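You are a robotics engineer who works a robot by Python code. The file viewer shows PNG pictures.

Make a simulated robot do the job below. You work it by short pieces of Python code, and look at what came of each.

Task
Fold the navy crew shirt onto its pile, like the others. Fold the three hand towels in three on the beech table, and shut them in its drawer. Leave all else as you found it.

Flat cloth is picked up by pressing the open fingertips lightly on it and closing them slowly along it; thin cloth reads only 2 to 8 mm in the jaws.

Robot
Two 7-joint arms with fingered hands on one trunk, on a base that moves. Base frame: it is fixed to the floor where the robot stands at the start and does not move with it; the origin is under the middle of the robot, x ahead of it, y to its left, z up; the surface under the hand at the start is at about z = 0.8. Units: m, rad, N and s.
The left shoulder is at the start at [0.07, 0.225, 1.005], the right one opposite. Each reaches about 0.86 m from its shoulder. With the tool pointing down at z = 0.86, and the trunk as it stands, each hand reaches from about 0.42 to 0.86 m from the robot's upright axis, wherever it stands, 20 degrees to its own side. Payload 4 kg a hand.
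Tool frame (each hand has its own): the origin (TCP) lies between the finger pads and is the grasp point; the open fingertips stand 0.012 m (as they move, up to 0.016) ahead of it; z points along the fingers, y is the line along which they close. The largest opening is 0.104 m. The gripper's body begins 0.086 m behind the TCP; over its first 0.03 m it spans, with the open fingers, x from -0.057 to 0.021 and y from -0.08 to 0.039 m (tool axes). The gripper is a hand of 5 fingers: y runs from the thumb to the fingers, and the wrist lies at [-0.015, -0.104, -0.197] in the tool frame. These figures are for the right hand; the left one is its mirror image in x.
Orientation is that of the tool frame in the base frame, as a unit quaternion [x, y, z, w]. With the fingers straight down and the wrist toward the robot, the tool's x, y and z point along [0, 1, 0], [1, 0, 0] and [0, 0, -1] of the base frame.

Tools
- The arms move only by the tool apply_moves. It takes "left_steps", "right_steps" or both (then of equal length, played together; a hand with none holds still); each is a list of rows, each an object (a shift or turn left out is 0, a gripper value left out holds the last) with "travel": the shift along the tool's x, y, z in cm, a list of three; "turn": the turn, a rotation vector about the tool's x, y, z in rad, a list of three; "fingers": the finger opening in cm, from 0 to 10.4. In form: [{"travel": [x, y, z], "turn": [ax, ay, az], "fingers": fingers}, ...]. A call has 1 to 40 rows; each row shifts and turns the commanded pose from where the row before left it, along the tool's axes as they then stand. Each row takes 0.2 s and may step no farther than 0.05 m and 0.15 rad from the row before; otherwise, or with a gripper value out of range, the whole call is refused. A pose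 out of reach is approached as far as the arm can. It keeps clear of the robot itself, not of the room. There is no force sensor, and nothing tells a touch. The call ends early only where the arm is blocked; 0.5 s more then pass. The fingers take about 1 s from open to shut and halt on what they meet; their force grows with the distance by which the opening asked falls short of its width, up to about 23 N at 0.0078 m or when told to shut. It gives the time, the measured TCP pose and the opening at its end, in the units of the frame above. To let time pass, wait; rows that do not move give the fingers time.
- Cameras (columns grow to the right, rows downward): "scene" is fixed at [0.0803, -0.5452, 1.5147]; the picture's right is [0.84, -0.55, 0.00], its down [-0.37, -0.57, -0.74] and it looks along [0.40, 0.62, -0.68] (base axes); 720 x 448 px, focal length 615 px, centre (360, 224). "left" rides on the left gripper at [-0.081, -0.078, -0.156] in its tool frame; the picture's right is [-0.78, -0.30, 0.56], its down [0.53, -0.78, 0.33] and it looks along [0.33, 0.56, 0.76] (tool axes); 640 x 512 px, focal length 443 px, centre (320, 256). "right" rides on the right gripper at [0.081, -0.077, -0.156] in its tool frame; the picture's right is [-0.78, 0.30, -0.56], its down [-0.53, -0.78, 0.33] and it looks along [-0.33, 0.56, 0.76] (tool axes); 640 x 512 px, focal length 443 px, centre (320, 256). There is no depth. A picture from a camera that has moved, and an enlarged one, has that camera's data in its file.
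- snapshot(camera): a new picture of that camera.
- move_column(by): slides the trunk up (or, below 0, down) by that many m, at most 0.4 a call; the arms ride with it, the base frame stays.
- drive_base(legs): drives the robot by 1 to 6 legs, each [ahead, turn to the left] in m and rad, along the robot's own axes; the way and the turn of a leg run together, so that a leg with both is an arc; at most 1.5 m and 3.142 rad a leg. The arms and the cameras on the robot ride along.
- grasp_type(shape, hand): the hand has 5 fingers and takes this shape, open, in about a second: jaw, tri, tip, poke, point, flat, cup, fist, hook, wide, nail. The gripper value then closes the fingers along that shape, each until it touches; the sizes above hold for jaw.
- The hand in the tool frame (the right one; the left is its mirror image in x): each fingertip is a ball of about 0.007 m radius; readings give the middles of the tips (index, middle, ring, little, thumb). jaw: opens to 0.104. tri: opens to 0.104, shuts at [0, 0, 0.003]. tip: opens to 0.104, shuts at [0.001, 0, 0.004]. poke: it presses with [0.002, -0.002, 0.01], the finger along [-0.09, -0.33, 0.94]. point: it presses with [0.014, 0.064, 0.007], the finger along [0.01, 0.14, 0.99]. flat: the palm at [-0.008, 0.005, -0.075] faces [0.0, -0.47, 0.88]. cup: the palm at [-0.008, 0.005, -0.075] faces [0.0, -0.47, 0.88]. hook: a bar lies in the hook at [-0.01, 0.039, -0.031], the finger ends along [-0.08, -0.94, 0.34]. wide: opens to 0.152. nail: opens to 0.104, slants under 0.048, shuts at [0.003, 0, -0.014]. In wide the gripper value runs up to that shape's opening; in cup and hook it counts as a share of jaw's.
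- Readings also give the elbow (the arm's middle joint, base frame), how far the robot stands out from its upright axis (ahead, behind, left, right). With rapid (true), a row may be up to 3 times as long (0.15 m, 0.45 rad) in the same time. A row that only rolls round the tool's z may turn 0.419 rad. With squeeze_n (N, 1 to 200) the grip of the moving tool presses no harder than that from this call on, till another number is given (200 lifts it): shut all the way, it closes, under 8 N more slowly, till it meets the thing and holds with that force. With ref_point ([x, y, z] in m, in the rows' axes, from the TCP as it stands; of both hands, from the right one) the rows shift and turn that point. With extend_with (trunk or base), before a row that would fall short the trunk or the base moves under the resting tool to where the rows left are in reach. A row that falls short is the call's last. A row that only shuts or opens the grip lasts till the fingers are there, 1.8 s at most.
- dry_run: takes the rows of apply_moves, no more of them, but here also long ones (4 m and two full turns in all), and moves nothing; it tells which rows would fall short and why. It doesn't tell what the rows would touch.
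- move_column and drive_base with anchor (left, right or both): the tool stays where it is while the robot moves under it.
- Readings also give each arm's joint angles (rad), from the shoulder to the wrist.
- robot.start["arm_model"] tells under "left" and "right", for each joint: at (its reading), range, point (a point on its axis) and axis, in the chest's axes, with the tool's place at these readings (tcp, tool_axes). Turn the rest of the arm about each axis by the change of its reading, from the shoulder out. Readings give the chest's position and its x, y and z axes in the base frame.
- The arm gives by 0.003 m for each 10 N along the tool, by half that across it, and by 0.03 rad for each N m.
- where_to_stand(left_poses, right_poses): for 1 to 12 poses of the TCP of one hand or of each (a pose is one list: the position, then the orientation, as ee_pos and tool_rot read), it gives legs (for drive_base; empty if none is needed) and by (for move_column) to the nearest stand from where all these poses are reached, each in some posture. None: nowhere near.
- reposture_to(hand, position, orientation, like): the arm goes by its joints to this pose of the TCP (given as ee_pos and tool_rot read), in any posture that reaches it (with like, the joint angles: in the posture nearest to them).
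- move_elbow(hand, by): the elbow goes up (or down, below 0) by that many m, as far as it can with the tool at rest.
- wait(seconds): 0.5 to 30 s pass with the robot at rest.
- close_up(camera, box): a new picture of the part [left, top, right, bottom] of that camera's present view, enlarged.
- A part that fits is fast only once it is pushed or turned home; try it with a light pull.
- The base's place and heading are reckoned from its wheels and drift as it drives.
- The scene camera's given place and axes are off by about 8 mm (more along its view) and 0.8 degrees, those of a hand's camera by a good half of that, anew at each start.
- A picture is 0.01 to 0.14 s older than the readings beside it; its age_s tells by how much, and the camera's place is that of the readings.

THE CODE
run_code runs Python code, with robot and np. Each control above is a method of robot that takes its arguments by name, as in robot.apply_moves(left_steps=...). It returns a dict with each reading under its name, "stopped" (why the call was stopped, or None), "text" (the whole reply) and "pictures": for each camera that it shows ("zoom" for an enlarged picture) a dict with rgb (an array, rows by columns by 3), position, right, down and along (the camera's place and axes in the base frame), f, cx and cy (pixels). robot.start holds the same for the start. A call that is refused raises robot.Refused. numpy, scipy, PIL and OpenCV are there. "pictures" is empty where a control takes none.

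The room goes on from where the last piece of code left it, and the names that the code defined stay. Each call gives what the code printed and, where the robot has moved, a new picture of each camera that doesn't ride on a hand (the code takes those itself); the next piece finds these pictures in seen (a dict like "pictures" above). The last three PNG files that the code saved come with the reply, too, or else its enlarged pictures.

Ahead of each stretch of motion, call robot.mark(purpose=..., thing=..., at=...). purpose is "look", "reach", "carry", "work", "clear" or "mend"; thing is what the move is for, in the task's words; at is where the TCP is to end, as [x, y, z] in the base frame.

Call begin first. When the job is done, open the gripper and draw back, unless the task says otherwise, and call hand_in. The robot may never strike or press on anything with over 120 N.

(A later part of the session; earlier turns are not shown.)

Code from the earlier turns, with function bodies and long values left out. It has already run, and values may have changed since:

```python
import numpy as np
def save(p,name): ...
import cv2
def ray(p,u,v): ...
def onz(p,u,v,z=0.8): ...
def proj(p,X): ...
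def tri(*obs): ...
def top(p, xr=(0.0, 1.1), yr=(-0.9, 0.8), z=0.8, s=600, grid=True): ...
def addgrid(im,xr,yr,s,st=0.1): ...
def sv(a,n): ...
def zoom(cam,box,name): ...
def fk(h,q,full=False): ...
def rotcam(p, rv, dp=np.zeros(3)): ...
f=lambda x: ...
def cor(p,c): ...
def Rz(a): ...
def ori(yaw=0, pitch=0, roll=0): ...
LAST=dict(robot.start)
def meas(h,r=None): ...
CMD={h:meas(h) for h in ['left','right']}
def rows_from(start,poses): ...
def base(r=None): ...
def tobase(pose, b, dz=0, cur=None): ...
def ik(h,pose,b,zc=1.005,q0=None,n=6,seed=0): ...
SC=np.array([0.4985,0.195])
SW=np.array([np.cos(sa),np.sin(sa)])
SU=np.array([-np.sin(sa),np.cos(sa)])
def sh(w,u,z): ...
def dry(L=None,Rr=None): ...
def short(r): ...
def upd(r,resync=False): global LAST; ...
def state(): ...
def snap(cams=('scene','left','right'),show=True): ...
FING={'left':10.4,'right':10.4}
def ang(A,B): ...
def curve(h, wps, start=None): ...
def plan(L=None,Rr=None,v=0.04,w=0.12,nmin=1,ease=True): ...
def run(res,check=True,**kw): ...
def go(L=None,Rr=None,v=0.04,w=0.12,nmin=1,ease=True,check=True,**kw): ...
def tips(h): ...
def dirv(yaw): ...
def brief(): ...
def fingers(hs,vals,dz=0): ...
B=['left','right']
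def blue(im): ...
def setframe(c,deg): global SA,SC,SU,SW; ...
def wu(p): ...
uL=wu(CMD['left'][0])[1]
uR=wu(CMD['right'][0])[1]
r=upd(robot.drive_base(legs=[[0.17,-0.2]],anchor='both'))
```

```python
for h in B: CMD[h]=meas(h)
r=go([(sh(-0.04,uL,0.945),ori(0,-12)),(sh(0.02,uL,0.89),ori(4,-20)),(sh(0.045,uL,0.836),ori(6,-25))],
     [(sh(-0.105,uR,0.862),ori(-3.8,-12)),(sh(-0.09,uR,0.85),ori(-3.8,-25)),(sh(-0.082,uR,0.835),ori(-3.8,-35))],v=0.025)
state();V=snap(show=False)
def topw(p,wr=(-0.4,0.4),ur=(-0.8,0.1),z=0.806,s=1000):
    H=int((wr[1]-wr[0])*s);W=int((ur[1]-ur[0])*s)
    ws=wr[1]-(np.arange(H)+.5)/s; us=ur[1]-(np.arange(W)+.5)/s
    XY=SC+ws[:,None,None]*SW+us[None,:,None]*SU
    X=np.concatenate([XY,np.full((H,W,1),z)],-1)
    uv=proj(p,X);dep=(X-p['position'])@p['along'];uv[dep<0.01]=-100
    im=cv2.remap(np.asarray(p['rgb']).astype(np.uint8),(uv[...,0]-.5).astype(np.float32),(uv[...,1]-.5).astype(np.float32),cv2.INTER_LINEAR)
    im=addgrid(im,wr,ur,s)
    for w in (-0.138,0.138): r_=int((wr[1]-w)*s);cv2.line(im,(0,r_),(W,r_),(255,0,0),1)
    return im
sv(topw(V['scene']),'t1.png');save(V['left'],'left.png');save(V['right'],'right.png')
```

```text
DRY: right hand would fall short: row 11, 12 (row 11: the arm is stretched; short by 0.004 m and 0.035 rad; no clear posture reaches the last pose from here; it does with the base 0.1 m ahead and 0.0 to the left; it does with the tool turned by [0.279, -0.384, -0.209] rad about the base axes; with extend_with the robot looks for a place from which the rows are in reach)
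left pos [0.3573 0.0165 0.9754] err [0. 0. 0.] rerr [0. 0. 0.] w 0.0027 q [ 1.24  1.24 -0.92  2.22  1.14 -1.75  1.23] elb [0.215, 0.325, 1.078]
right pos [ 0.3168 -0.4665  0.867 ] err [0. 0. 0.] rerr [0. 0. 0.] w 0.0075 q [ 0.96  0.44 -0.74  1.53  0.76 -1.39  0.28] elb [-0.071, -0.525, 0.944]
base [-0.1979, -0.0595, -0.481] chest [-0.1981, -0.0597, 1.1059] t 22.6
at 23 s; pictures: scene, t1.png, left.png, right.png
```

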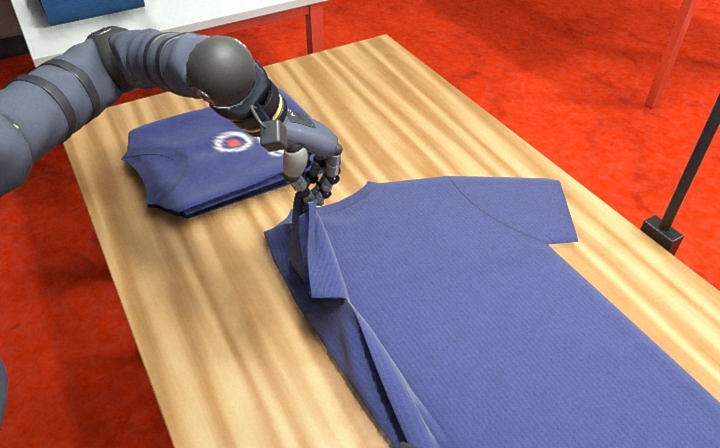

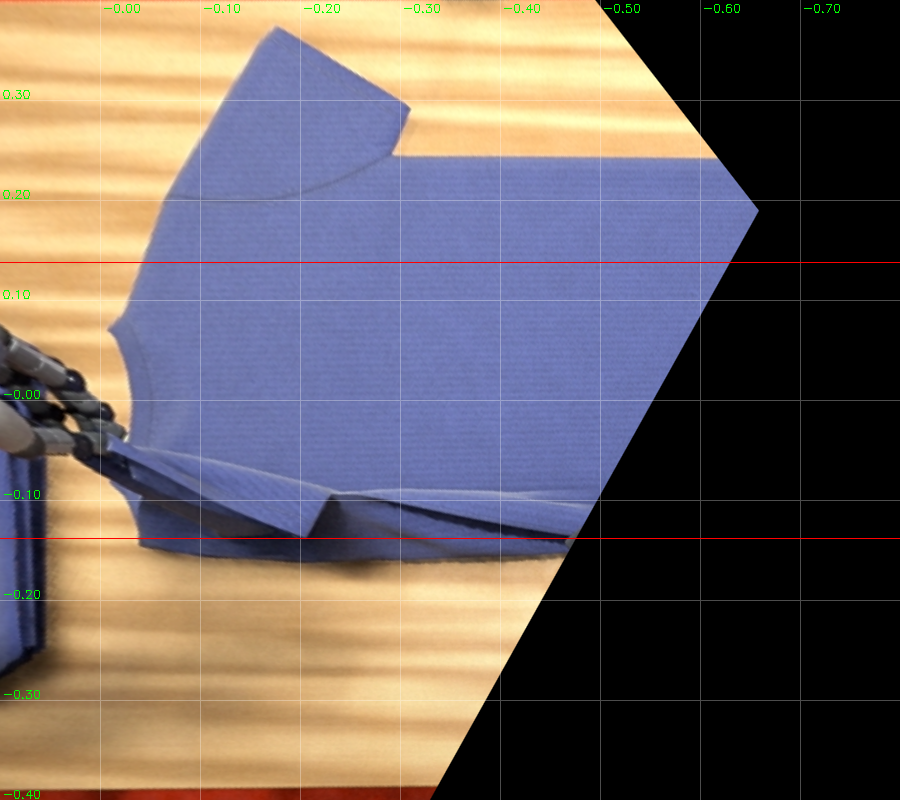

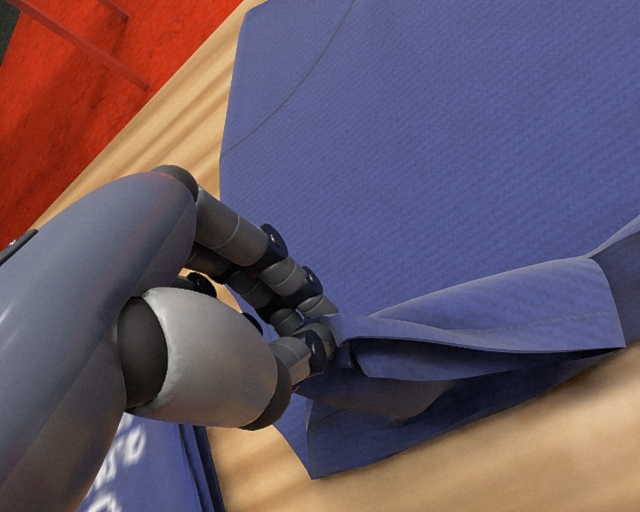

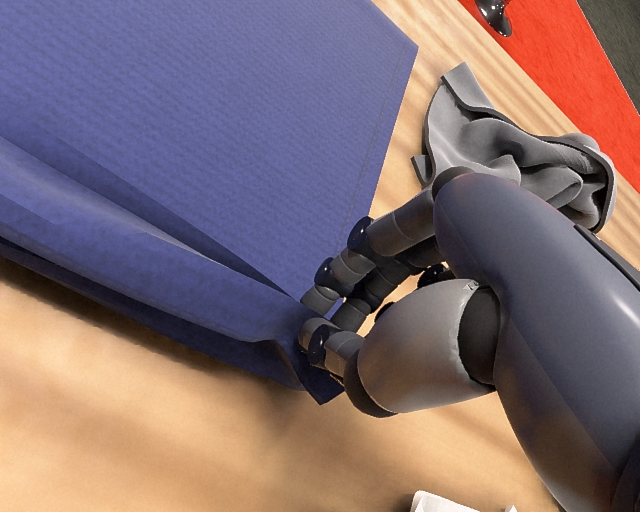

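```python
r=go([(sh(-0.04,uL,0.945),ori(0,-12)),(sh(0.018,uL,0.89),ori(4,-20)),(sh(0.04,uL,0.836),ori(6,-25))],
     [(sh(-0.108,uR,0.862),ori(-3.8,-10)),(sh(-0.095,uR,0.85),ori(-3.8,-20)),(sh(-0.087,uR,0.835),ori(-3.8,-27))],v=0.025)
state()
if r:
    V=snap(show=False);sv(topw(V['scene']),'t1.png');save(V['left'],'left.png');save(V['right'],'right.png')
```

```text
left pos [0.5151 0.0049 0.8354] err [-0.6  0.1 -0.6] rerr [-0.001 -0.005 -0.004] w 0.0027 q [ 1.18  0.86 -1.05  1.25  1.1  -1.55  0.87] elb [0.268, 0.222, 1.028]
right pos [ 0.357  -0.4696  0.8353] err [0.1 1.1 0.3] rerr [-0.005 -0.003 -0.004] w 0.0036 q [ 1.3   0.05 -0.85  0.6   0.83 -1.52 -0.02] elb [0.045, -0.442, 1.03]
base [-0.1979, -0.0595, -0.481] chest [-0.1982, -0.0594, 1.105] t 26.0
at 27 s; pictures: scene, t1.png, left.png, right.png
```

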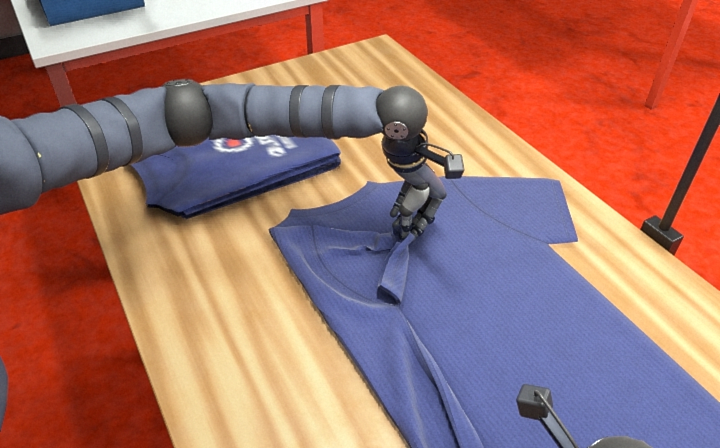

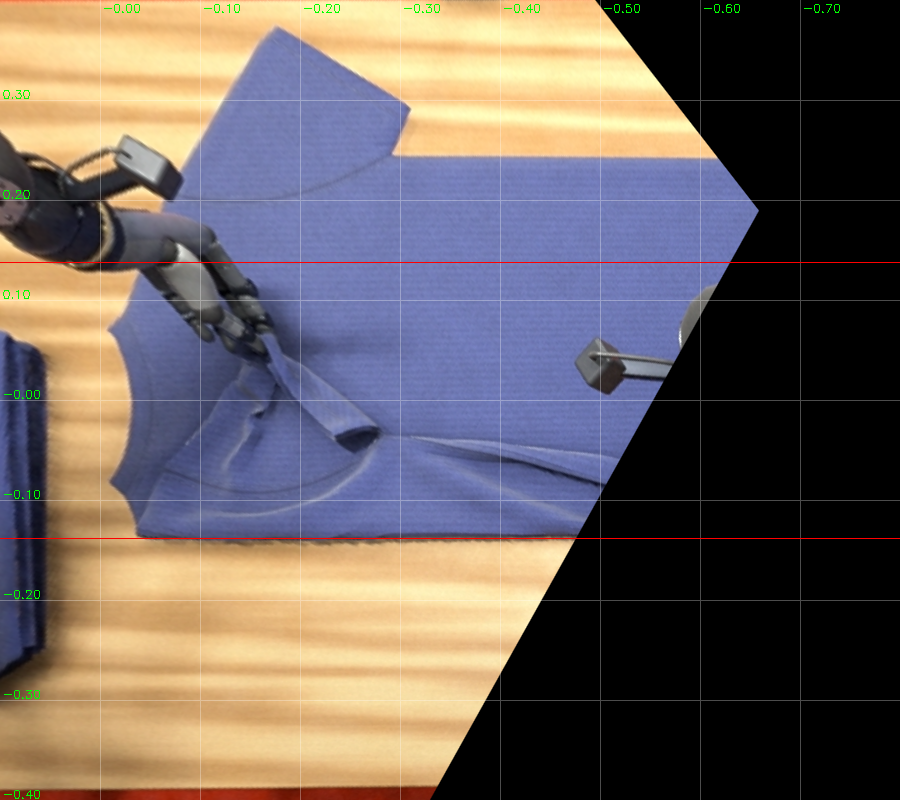

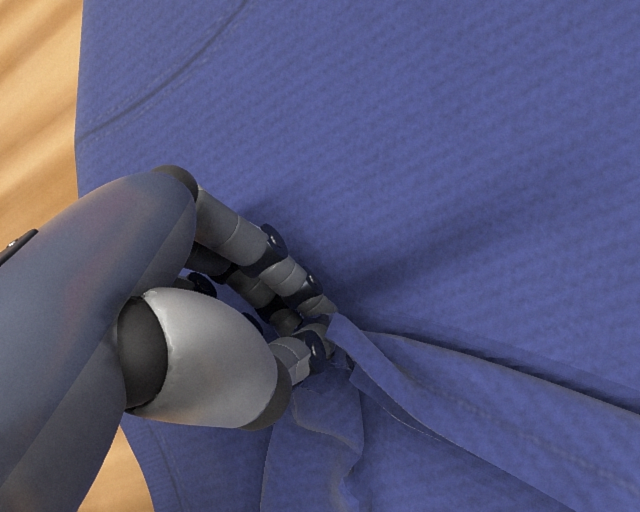

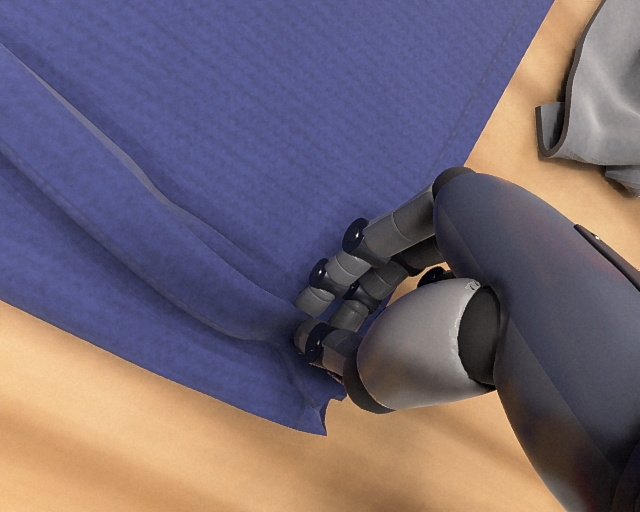

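```python
print(wu(onz(V['right'],326,435,0.806)),wu(onz(V['right'],0,300,0.804)))
robot.mark(purpose='clear',thing='navy crew shirt',at=sh(0.065,uL,0.835).tolist())
r=go([(sh(0.062,uL,0.834),ori(6,-18),5.0)],[(sh(-0.066,uR,0.833),ori(-3.8,-18),5.0)],nmin=5)
state()
if r:
    V=snap(show=False);sv(topw(V['scene']),'t1.png');save(V['left'],'left.png');save(V['right'],'right.png')
```

```text
[-0.1266 -0.7124] [-0.1375 -0.5567]
left pos [0.5382 0.0035 0.834 ] err [0.5 0.2 0. ] rerr [ 0.002  0.002 -0.003] w 0.0466 q [ 1.18  0.86 -1.06  1.25  1.01 -1.47  0.89] elb [0.268, 0.221, 1.026]
right pos [ 0.3775 -0.4717  0.8328] err [-0.3  0.4 -0.2] rerr [ 0.003  0.001 -0.003] w 0.0473 q [ 1.24  0.11 -0.83  0.73  0.82 -1.42  0.02] elb [0.032, -0.455, 1.012]
base [-0.1979, -0.0595, -0.481] chest [-0.1981, -0.0596, 1.105] t 29.6
at 30 s; pictures: scene, t1.png, left.png, right.png
```

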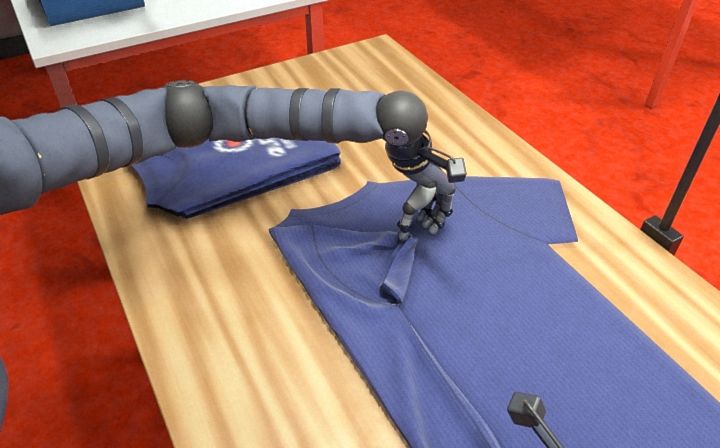

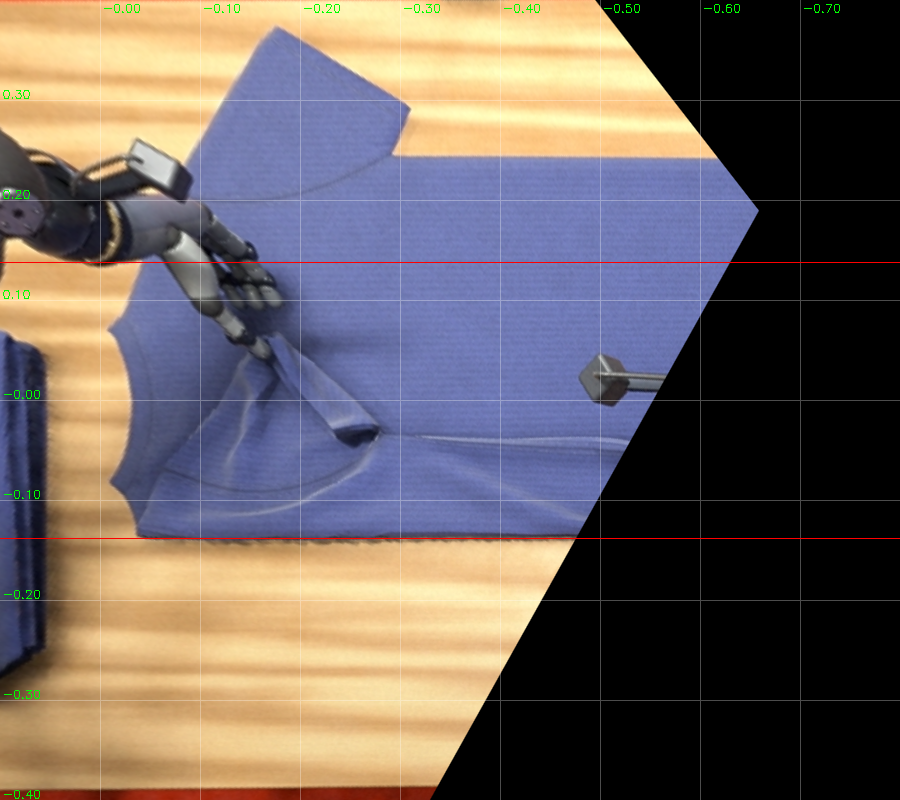

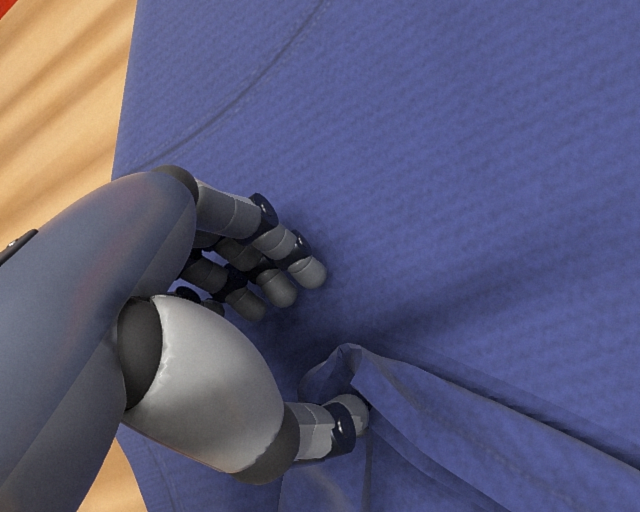

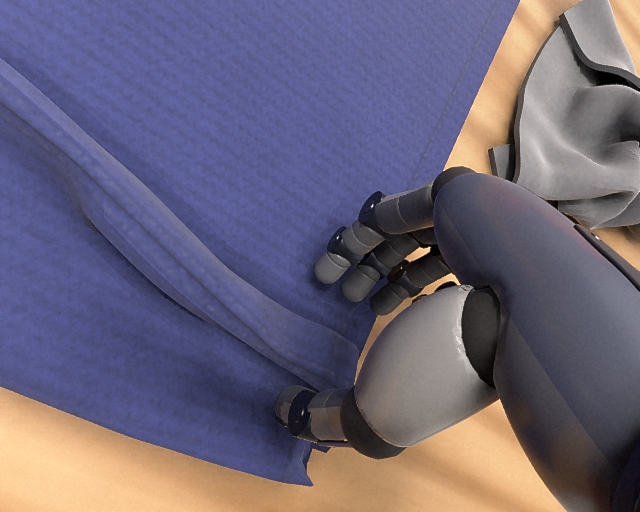

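```python
def at_tip(h,X,M,i=4):
    return np.array(X)-M@np.array(LAST[h+'_fingertips'][i])
print(wu(tips('left')[4]),tips('left')[4],wu(tips('right')[4]),tips('right')[4])
robot.mark(purpose='work',thing='navy crew shirt (smooth the folded edge)',at=sh(0.11,-0.27,0.83).tolist())
ML=ori(-20,12);MR=ori(-3.8,12)
r=go([(at_tip('left',sh(0.0,-0.185,0.832),ori(-8,0)),ori(-8,0)),(at_tip('left',sh(-0.012,-0.20,0.820),ML),ML),(at_tip('left',sh(0.075,-0.26,0.820),ML),ML),(at_tip('left',sh(0.11,-0.25,0.88),ML),ML)],
     [(at_tip('right',sh(-0.10,uR,0.83),ori(-3.8,0)),ori(-3.8,0)),(at_tip('right',sh(-0.095,uR,0.820),MR),MR),(at_tip('right',sh(-0.01,uR,0.820),MR),MR),(at_tip('right',sh(0.02,uR,0.88),MR),MR)],v=0.025)
state()
if r:
    V=snap(show=False);sv(topw(V['scene']),'t1.png');save(V['left'],'left.png');save(V['right'],'right.png')
```

```text
[ 0.0321 -0.1888] [5.07473997e-01 4.61068660e-04 8.40923700e-01] [-0.099  -0.6687] [ 0.3448807  -0.46966232  0.84031193]
left pos [ 0.6097 -0.076   0.8896] err [0.2 0.2 0.1] rerr [ 0.004 -0.    -0.005] w 0.0479 q [ 1.18  0.83 -1.06  1.33  0.78 -0.98  0.65] elb [0.27, 0.213, 1.026]
right pos [ 0.4963 -0.4796  0.8907] err [0.7 0.1 0.8] rerr [ 0.004 -0.    -0.001] w 0.0499 q [ 1.29  0.03 -0.74  0.58  0.78 -0.87 -0.07] elb [0.047, -0.436, 1.029]
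base [-0.1979, -0.0595, -0.481] chest [-0.1981, -0.0596, 1.1068] t 35.5
at 35 s; pictures: scene, t1.png, left.png, right.png
```

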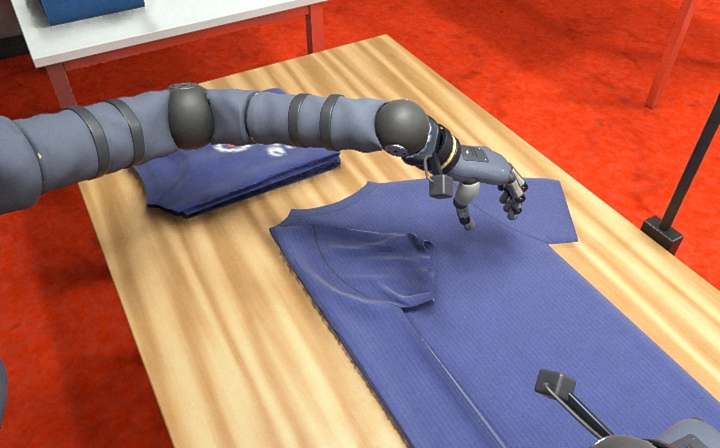

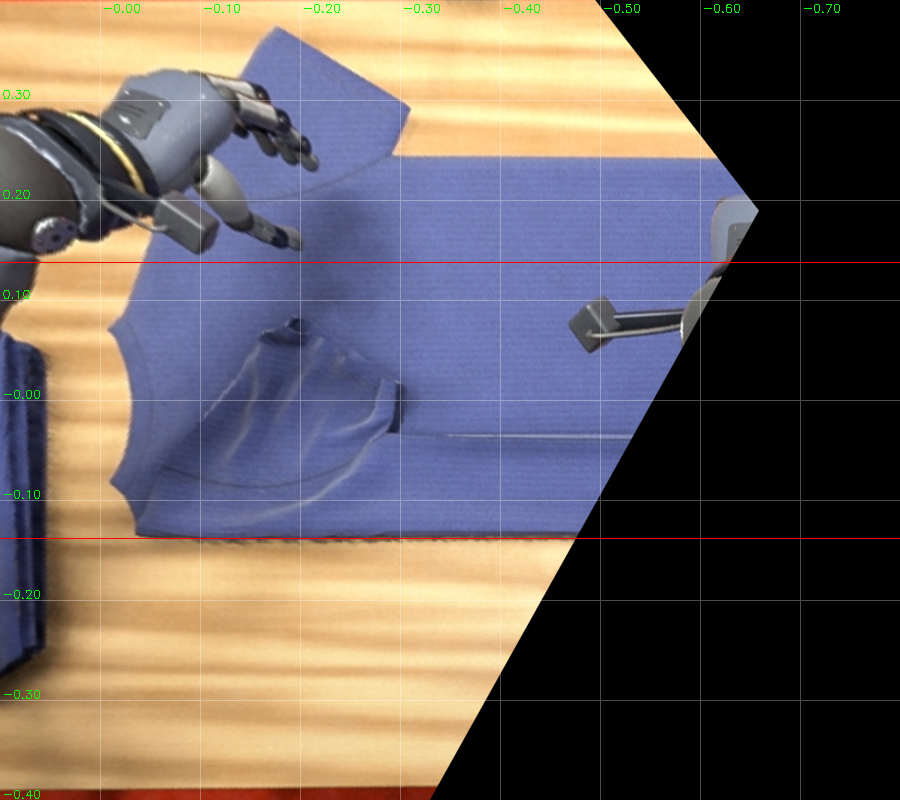

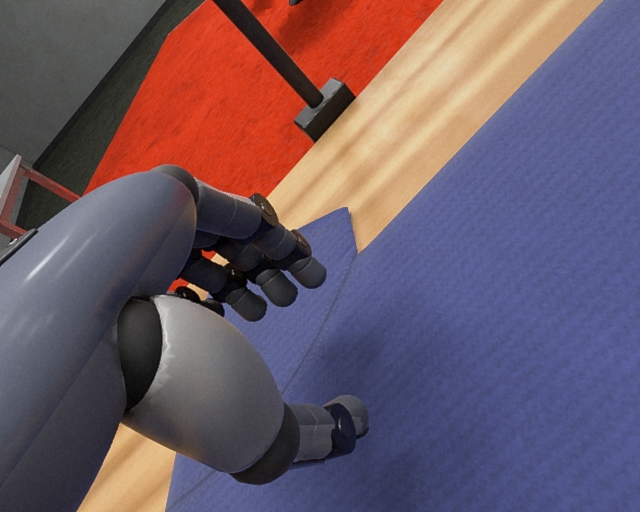

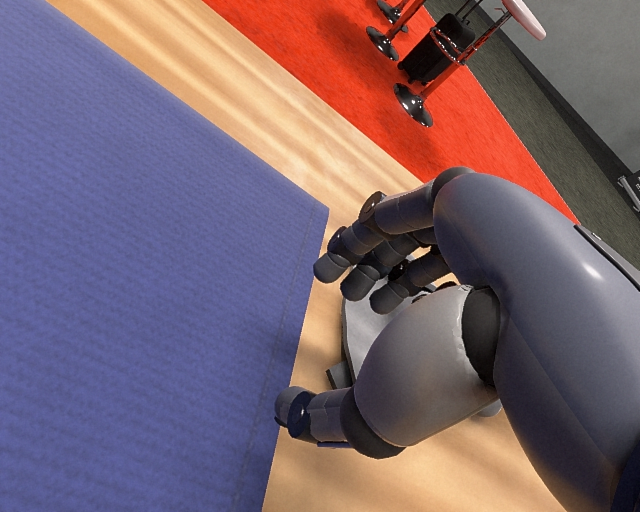

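```python
print('far hem',onz(V['right'],329,208,.804),wu(onz(V['right'],329,208,.804)),'cuff low',onz(V['left'],348,207,.804),onz(V['scene'],577,241,.804),'cuff top',onz(V['scene'],559,180,.804))
robot.mark(purpose='reach',thing='navy crew shirt (far sleeve tip and hem corner)',at=[0.82,-0.015,0.812])
r=upd(robot.drive_base(legs=[[0.165,0.11]]),True);state()
V=snap()
```

```text
far hem [ 0.69421877 -0.52729196  0.804     ] [ 0.2534 -0.703 ] cuff low [ 0.7674357  -0.13434537  0.804     ] [ 0.76007867 -0.13531633  0.804     ] cuff top [ 0.85227631 -0.00694881  0.804     ]
left pos [ 0.7525 -0.0591  0.8906] err [0. 0. 0.] rerr [0. 0. 0.] w 0.0479 q [ 1.18  0.83 -1.06  1.33  0.78 -0.98  0.65] elb [0.386, 0.193, 1.026]
right pos [ 0.681 -0.472  0.891] err [0. 0. 0.] rerr [0. 0. 0.] w 0.0499 q [ 1.28  0.03 -0.74  0.59  0.77 -0.87 -0.06] elb [0.231, -0.476, 1.028]
base [-0.0511, -0.1243, -0.378] chest [-0.0527, -0.1261, 1.1069] t 37.5
at 38 s; pictures: scene, scene.png, left.png, right.png
```

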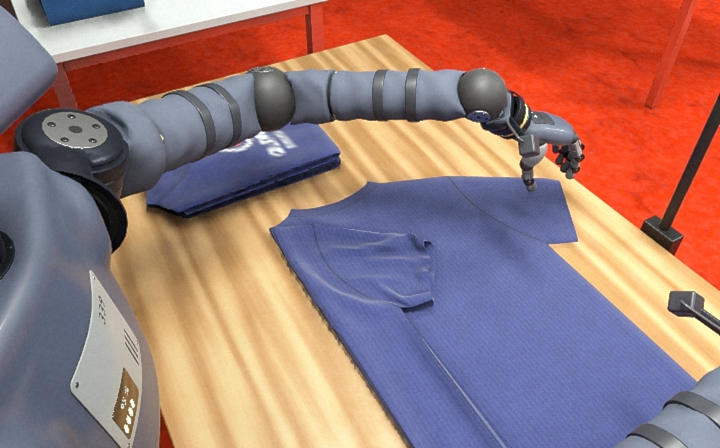

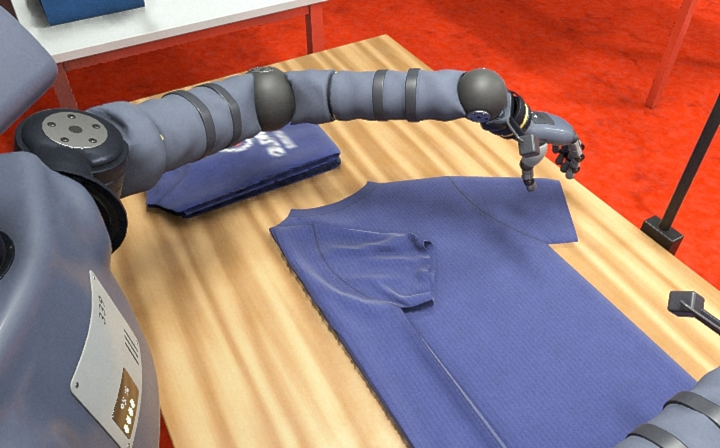

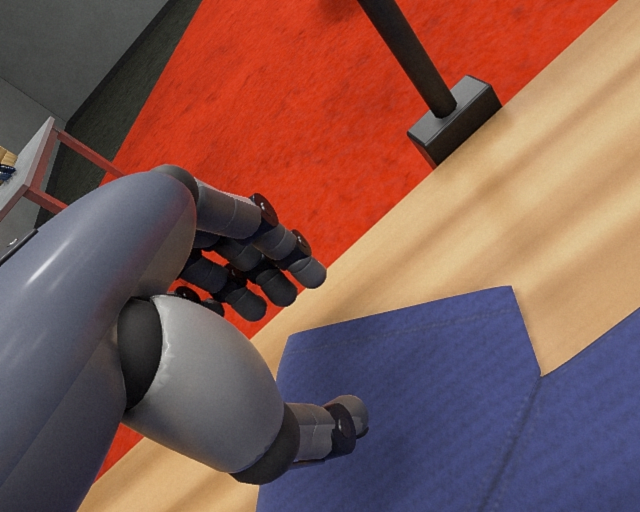

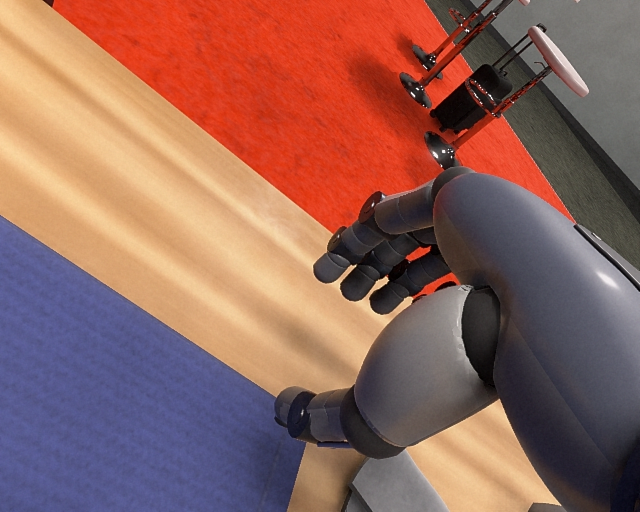

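```python
K=onz(V['left'],289,335,.804);K2=onz(V['left'],511,286,.804);print(K,K2,onz(V['right'],0,214,.804),onz(V['right'],276,397,.804),onz(V['right'],303,446,.804),onz(V['right'],288,511,.804))
r=upd(robot.drive_base(legs=[[0.03,0.03]]),True);state()
c=(K2-K)/np.linalg.norm(K2-K);s_=np.array([c[1],-c[0],0]);print(c,s_)
mid=K+0.03*c+0.009*s_
gL=mid-0.027*dirv(-20)-0.0105*dirv(70);gL[2]=0
gR=np.array([0.694,-0.527,0])-0.035*dirv(-3.8)+0.034*dirv(86.2)
print(gL,gR)
r=go([(gL+[0,0,0.835],ori(-20,1),4.0),(gL+[0,0,0.8125],ori(-20,1),4.0)],[(gR+[0,0,0.835],ori(-3.8,1),4.0),(gR+[0,0,0.8125],ori(-3.8,1),4.0)],v=0.02)
brief()
if r: V=snap()
```

```text
[ 0.85630424 -0.00423543  0.804     ] [ 0.76425457 -0.13714319  0.804     ] [ 0.70923523 -0.32875458  0.804     ] [ 0.69718392 -0.50271916  0.804     ] [ 0.67855197 -0.52859226  0.804     ] [ 0.64352636 -0.52862122  0.804     ]
left pos [ 0.7807 -0.0463  0.8873] err [0. 0. 0.] rerr [0. 0. 0.] w 0.0479 q [ 1.18  0.83 -1.06  1.33  0.78 -0.98  0.65] elb [0.404, 0.196, 1.026]
right pos [ 0.7214 -0.4611  0.8876] err [0. 0. 0.] rerr [0. 0. 0.] w 0.0499 q [ 1.28  0.03 -0.74  0.59  0.77 -0.87 -0.06] elb [0.269, -0.478, 1.027]
base [-0.0242, -0.1361, -0.35] chest [-0.0214, -0.1371, 1.1067] t 38.8
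[-0.56936303 -0.82208621  0.        ] [-0.82208621  0.56936303  0.        ]
[ 0.80286166 -0.02440597  0.        ] [ 0.66133026 -0.49075516  0.        ]
l cmdz 0.8125 err [-1.9  0.3  2.2] rerr [-5.  1. -2.] w 0.0402 tipz [0.805  0.8038 0.8078 0.8039] tooltipz [3.2 4.3 0.3 3.3]
r cmdz 0.8125 err [-2.   0.2  2.3] rerr [-4. -1.  1.] w 0.0413 tipz [0.8047 0.8042 0.8075 0.805 ] tooltipz [3.6 4.1 0.9 2.3]
at 41 s; pictures: scene, scene.png, left.png, right.png
```

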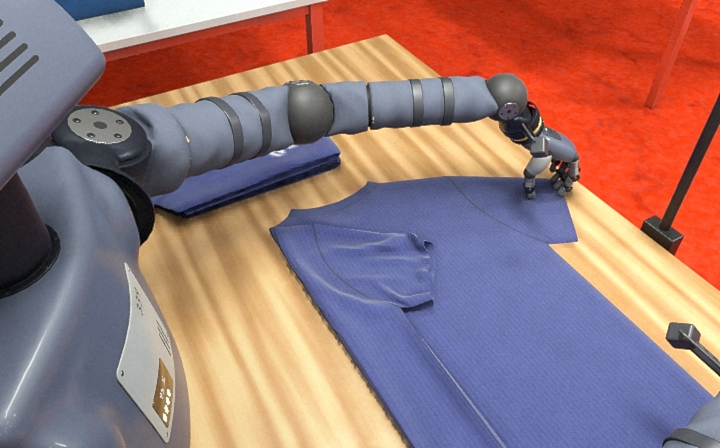

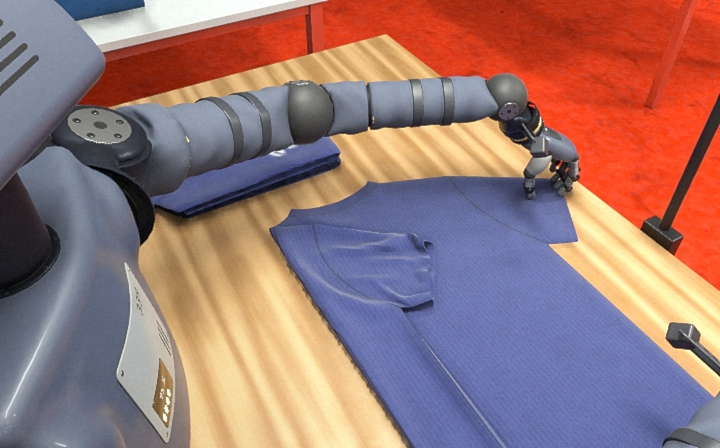

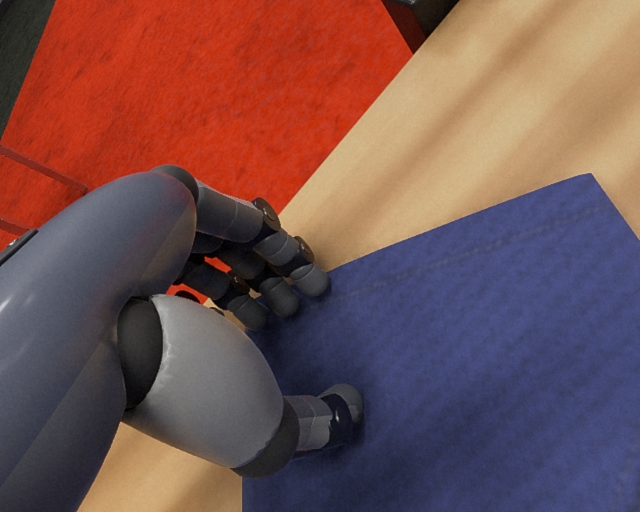

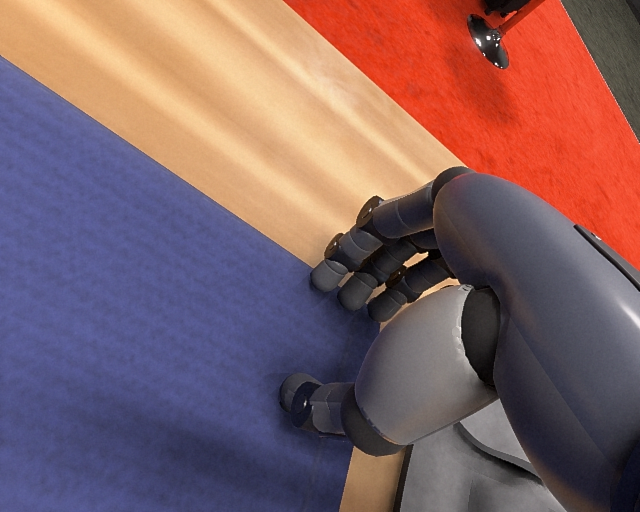

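```python
def pinch(hs,keep=None,step=0.65,dz=0.0,**kw):
    # keep[h]: -1 thumb stays, +1 fingers stay, 0 both move
    res={};n=int(np.ceil(max(FING[h] for h in hs)/step))
    for h in hs:
        k=(keep or {}).get(h,0);p,M=CMD[h];y=M[:,1].copy();y[2]=0;y/=np.linalg.norm(y);f0=FING[h]
        res[h]=[(p+k*y*min(f0*(i/n),f0-0.6)/200+[0,0,dz*i/n],M,f0*(1-i/n)) for i in range(1,n+1)]
        res[h].append((res[h][-1][0],M,None))
    return run(res,check=False,**kw)
robot.mark(purpose='work',thing='navy crew shirt (fold the far side in)',at=sh(-0.045,-0.2,0.835).tolist())
pinch(B,{'left':-1,'right':-1});brief()
setframe(SC-0.005*SW,-3.8)
print(wu(CMD['left'][0]),wu(CMD['right'][0]))
V=snap(show=False)
zoom('left',[200,220,480,444],'z1.png');zoom('right',[160,220,440,444],'z2.png');sv(topw(V['scene']),'t1.png')
```

```text
l cmdz 0.8125 err [-2.4  0.7  2.2] rerr [-4. -0.  1.] w 0.0061 tipz [0.8043 0.806  0.807  0.8104] tooltipz [ 3.6  1.8  0.7 -2.6]
r cmdz 0.8125 err [-2.5  0.4  2.1] rerr [-2. -2.  1.] w 0.0066 tipz [0.8036 0.8046 0.8075 0.8089] tooltipz [ 4.2  3.1  0.3 -1.3]
[ 0.3171 -0.1893] [ 0.2061 -0.6688]
at 43 s; pictures: scene, z1.png, z2.png, t1.png
```

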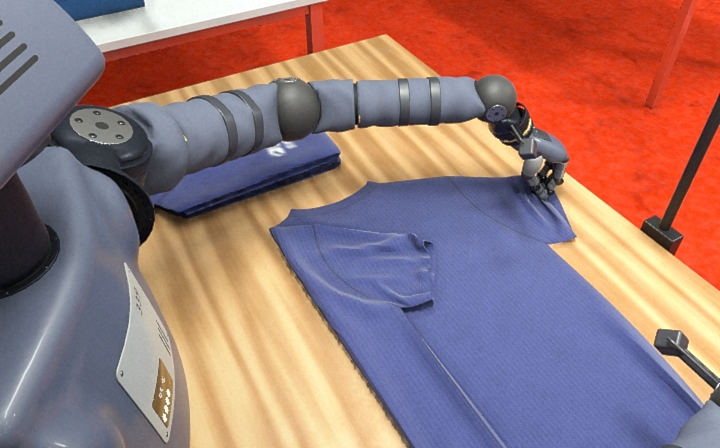

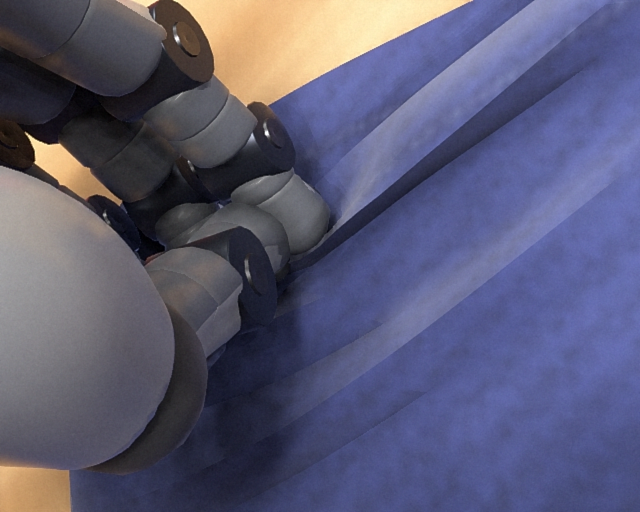

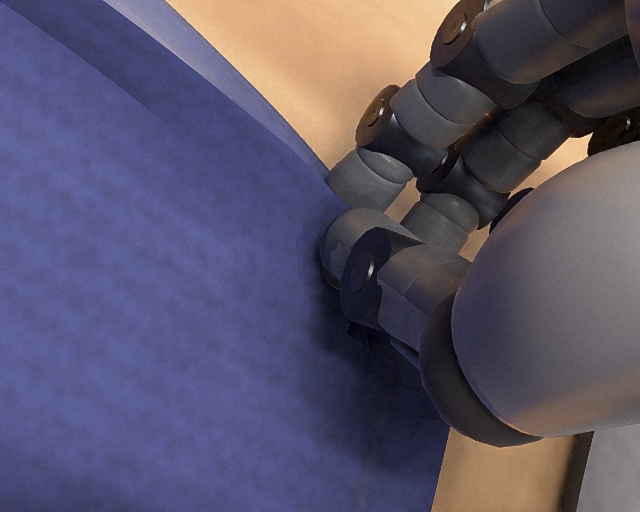

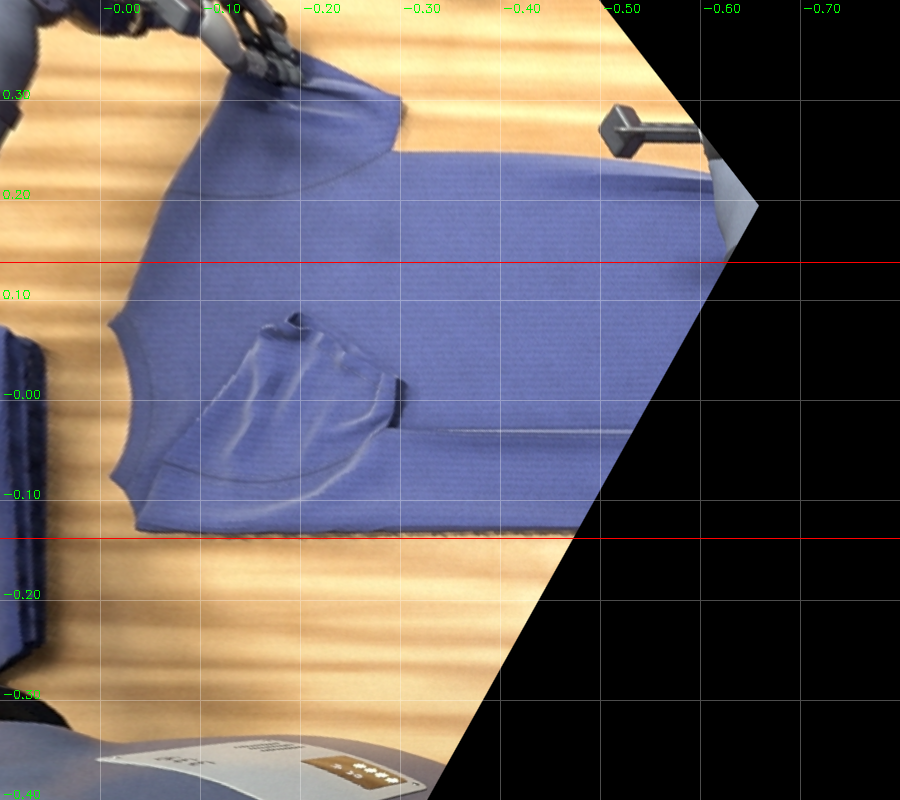

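```python
uL=wu(CMD['left'][0])[1];uR=wu(CMD['right'][0])[1]
r=go([(sh(0.312,uL,0.835),ori(-20)),(sh(0.298,uL,0.865),ori(-18))],[(sh(0.204,uR,0.822),ori(-3.8)),(sh(0.195,uR,0.838),ori(-3.8))],v=0.02)
state();V=snap()
```

```text
left pos [ 0.7655 -0.0165  0.8674] err [-2.3  0.8  2.4] rerr [ 0.001 -0.004  0.   ] w 0.0 q [ 1.22  0.83 -1.07  1.18  1.05 -1.07  0.34] elb [0.407, 0.193, 1.033]
right pos [ 0.6306 -0.4888  0.8401] err [-2.7  0.1  2.1] rerr [ 0.004 -0.007 -0.   ] w 0.0057 q [ 1.09  0.23 -0.76  1.03  0.66 -1.19  0.23] elb [0.222, -0.53, 0.97]
base [-0.0243, -0.1361, -0.35] chest [-0.0241, -0.1366, 1.1065] t 44.3
at 45 s; pictures: scene, scene.png, left.png, right.png
```

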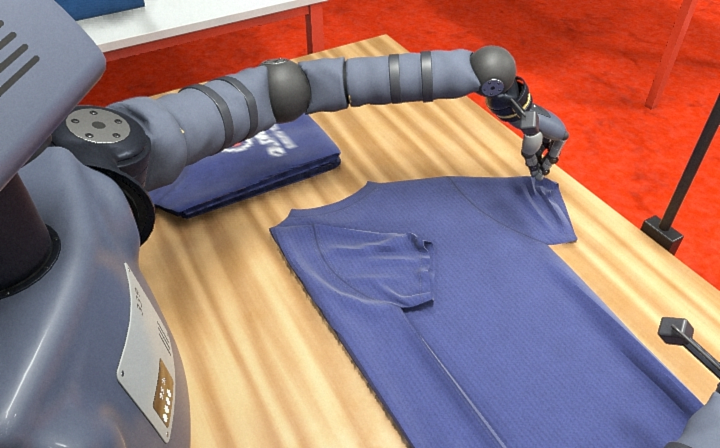

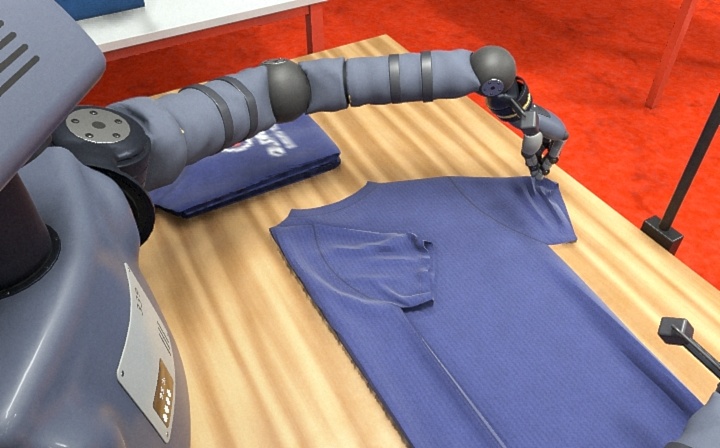

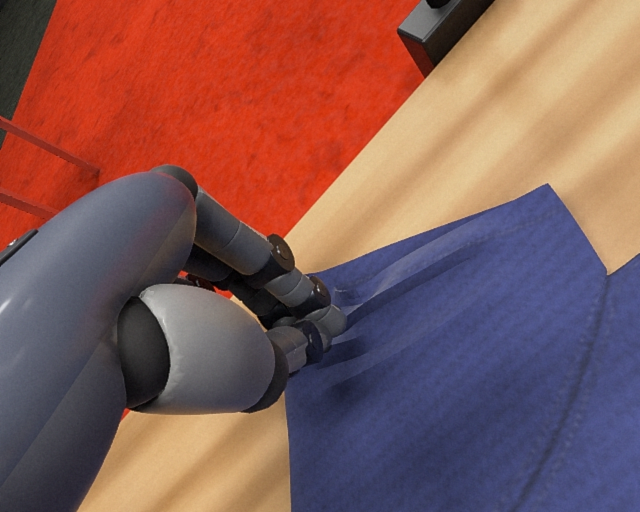

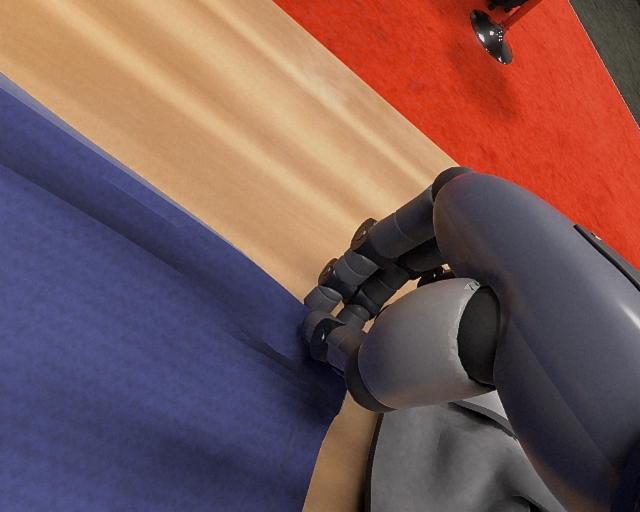

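```python
for h in B: CMD[h]=meas(h)
z=cor(zoom('scene',[500,150,600,250],'z1.png'),'scene')
zoom('left',[240,220,460,420],'z2.png')
sv(topw(V['left'],(0.2,0.42),(-0.35,-0.05),0.805,3000),'t1.png')
```

```text
at 45 s; pictures: z1.png, z2.png, t1.png
```

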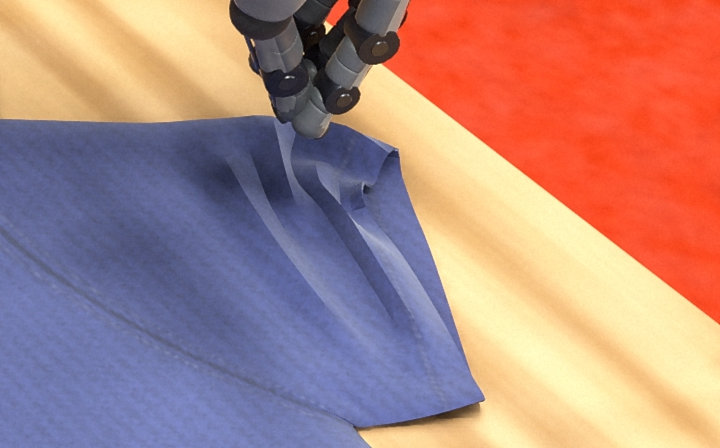

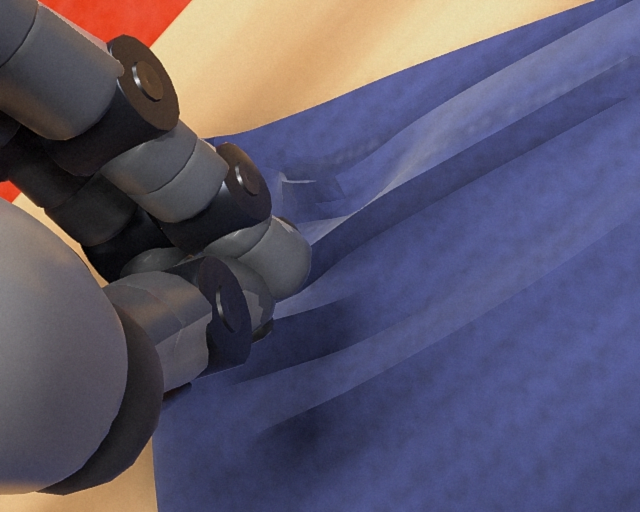

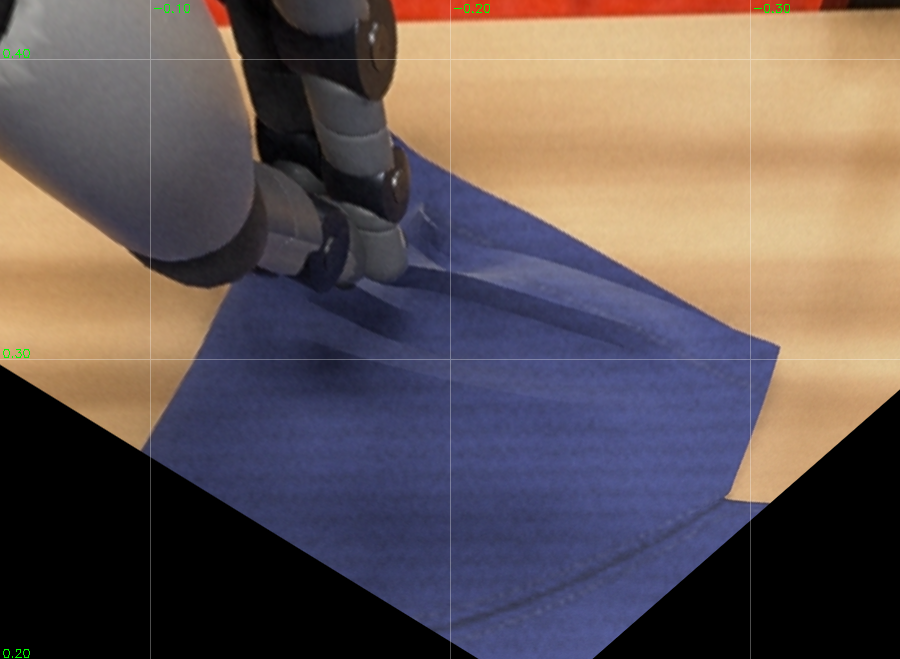

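```python
robot.mark(purpose='mend',thing='navy crew shirt (grip the far sleeve again)',at=[0.80,0.0,0.812])
K=onz(z,399,152,.805);print(K)
K=np.array([0.855,-0.005,0]);gL=K+0.028*c+0.023*s_;gL[2]=0
M=ori(-30,-1.5)
r=go([(gL+[0,0,0.845],M,5.0),(gL+[0,0,0.83],M,5.0),(gL+[0,0,0.8095],M,5.0)],v=0.02,nmin=7);brief()
if r: V=snap(show=False);zoom('left',[160,190,480,446],'z1.png');zoom('scene',[500,140,600,240],'z2.png')
```

```text
[ 0.84240657 -0.01541485  0.805     ]
l cmdz 0.8095 err [ 0.2 -0.8  3.6] rerr [-6. -3.  2.] w 0.0484 tipz [0.8011 0.8012 0.8047 0.8039] tooltipz [4.4 4.2 0.6 2.9]
r cmdz 0.8401 err [-0.5  0.2  0.7] rerr [ 1. -1.  1.] w 0.0057 tipz [0.8305 0.8309 0.8328 0.8347] tooltipz [ 3.4  2.9  0.9 -0.9]
at 46 s; pictures: scene, z1.png, z2.png
```

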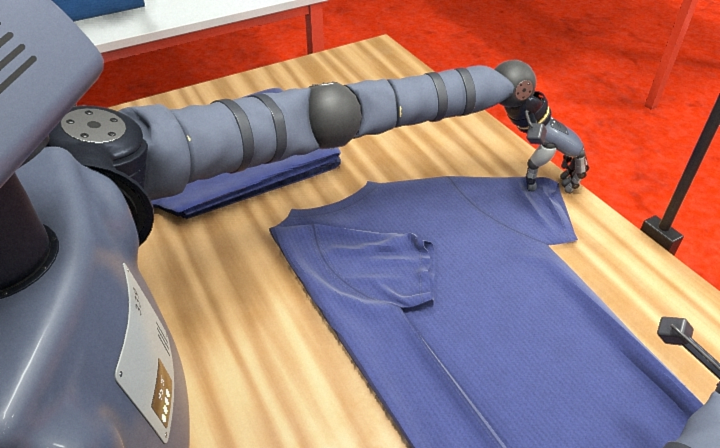

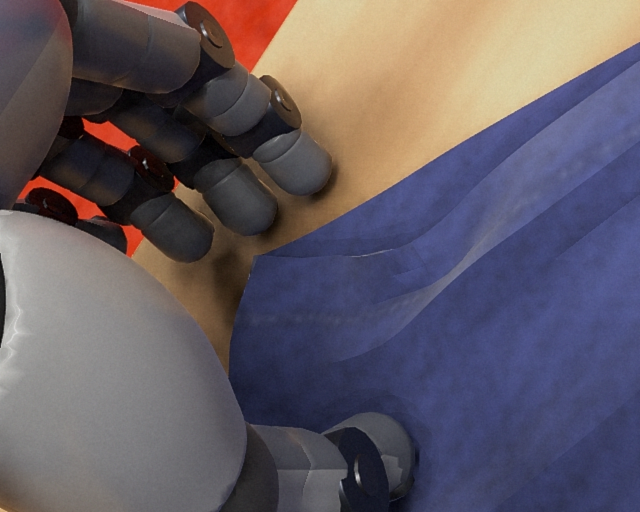

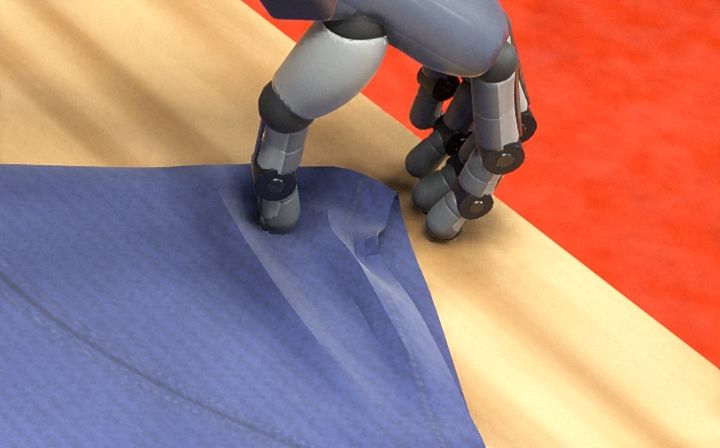

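```python
pinch(['left'],{'left':-0.8},dz=0.0005);brief()
V=snap(show=False);zoom('left',[160,190,480,446],'z1.png');zoom('scene',[500,140,600,240],'z2.png')
```

```text
l cmdz 0.8100 err [ 0.2 -1.2  3.2] rerr [-8. -4.  2.] w 0.0081 tipz [0.8019 0.8034 0.8049 0.8086] tooltipz [ 4.1  2.6  1.  -2.4]
r cmdz 0.8401 err [-0.2  0.1  0.2] rerr [ 1. -1.  1.] w 0.0057 tipz [0.83   0.8304 0.8323 0.8342] tooltipz [ 3.4  2.9  0.9 -0.9]
at 52 s; pictures: scene, z1.png, z2.png
```

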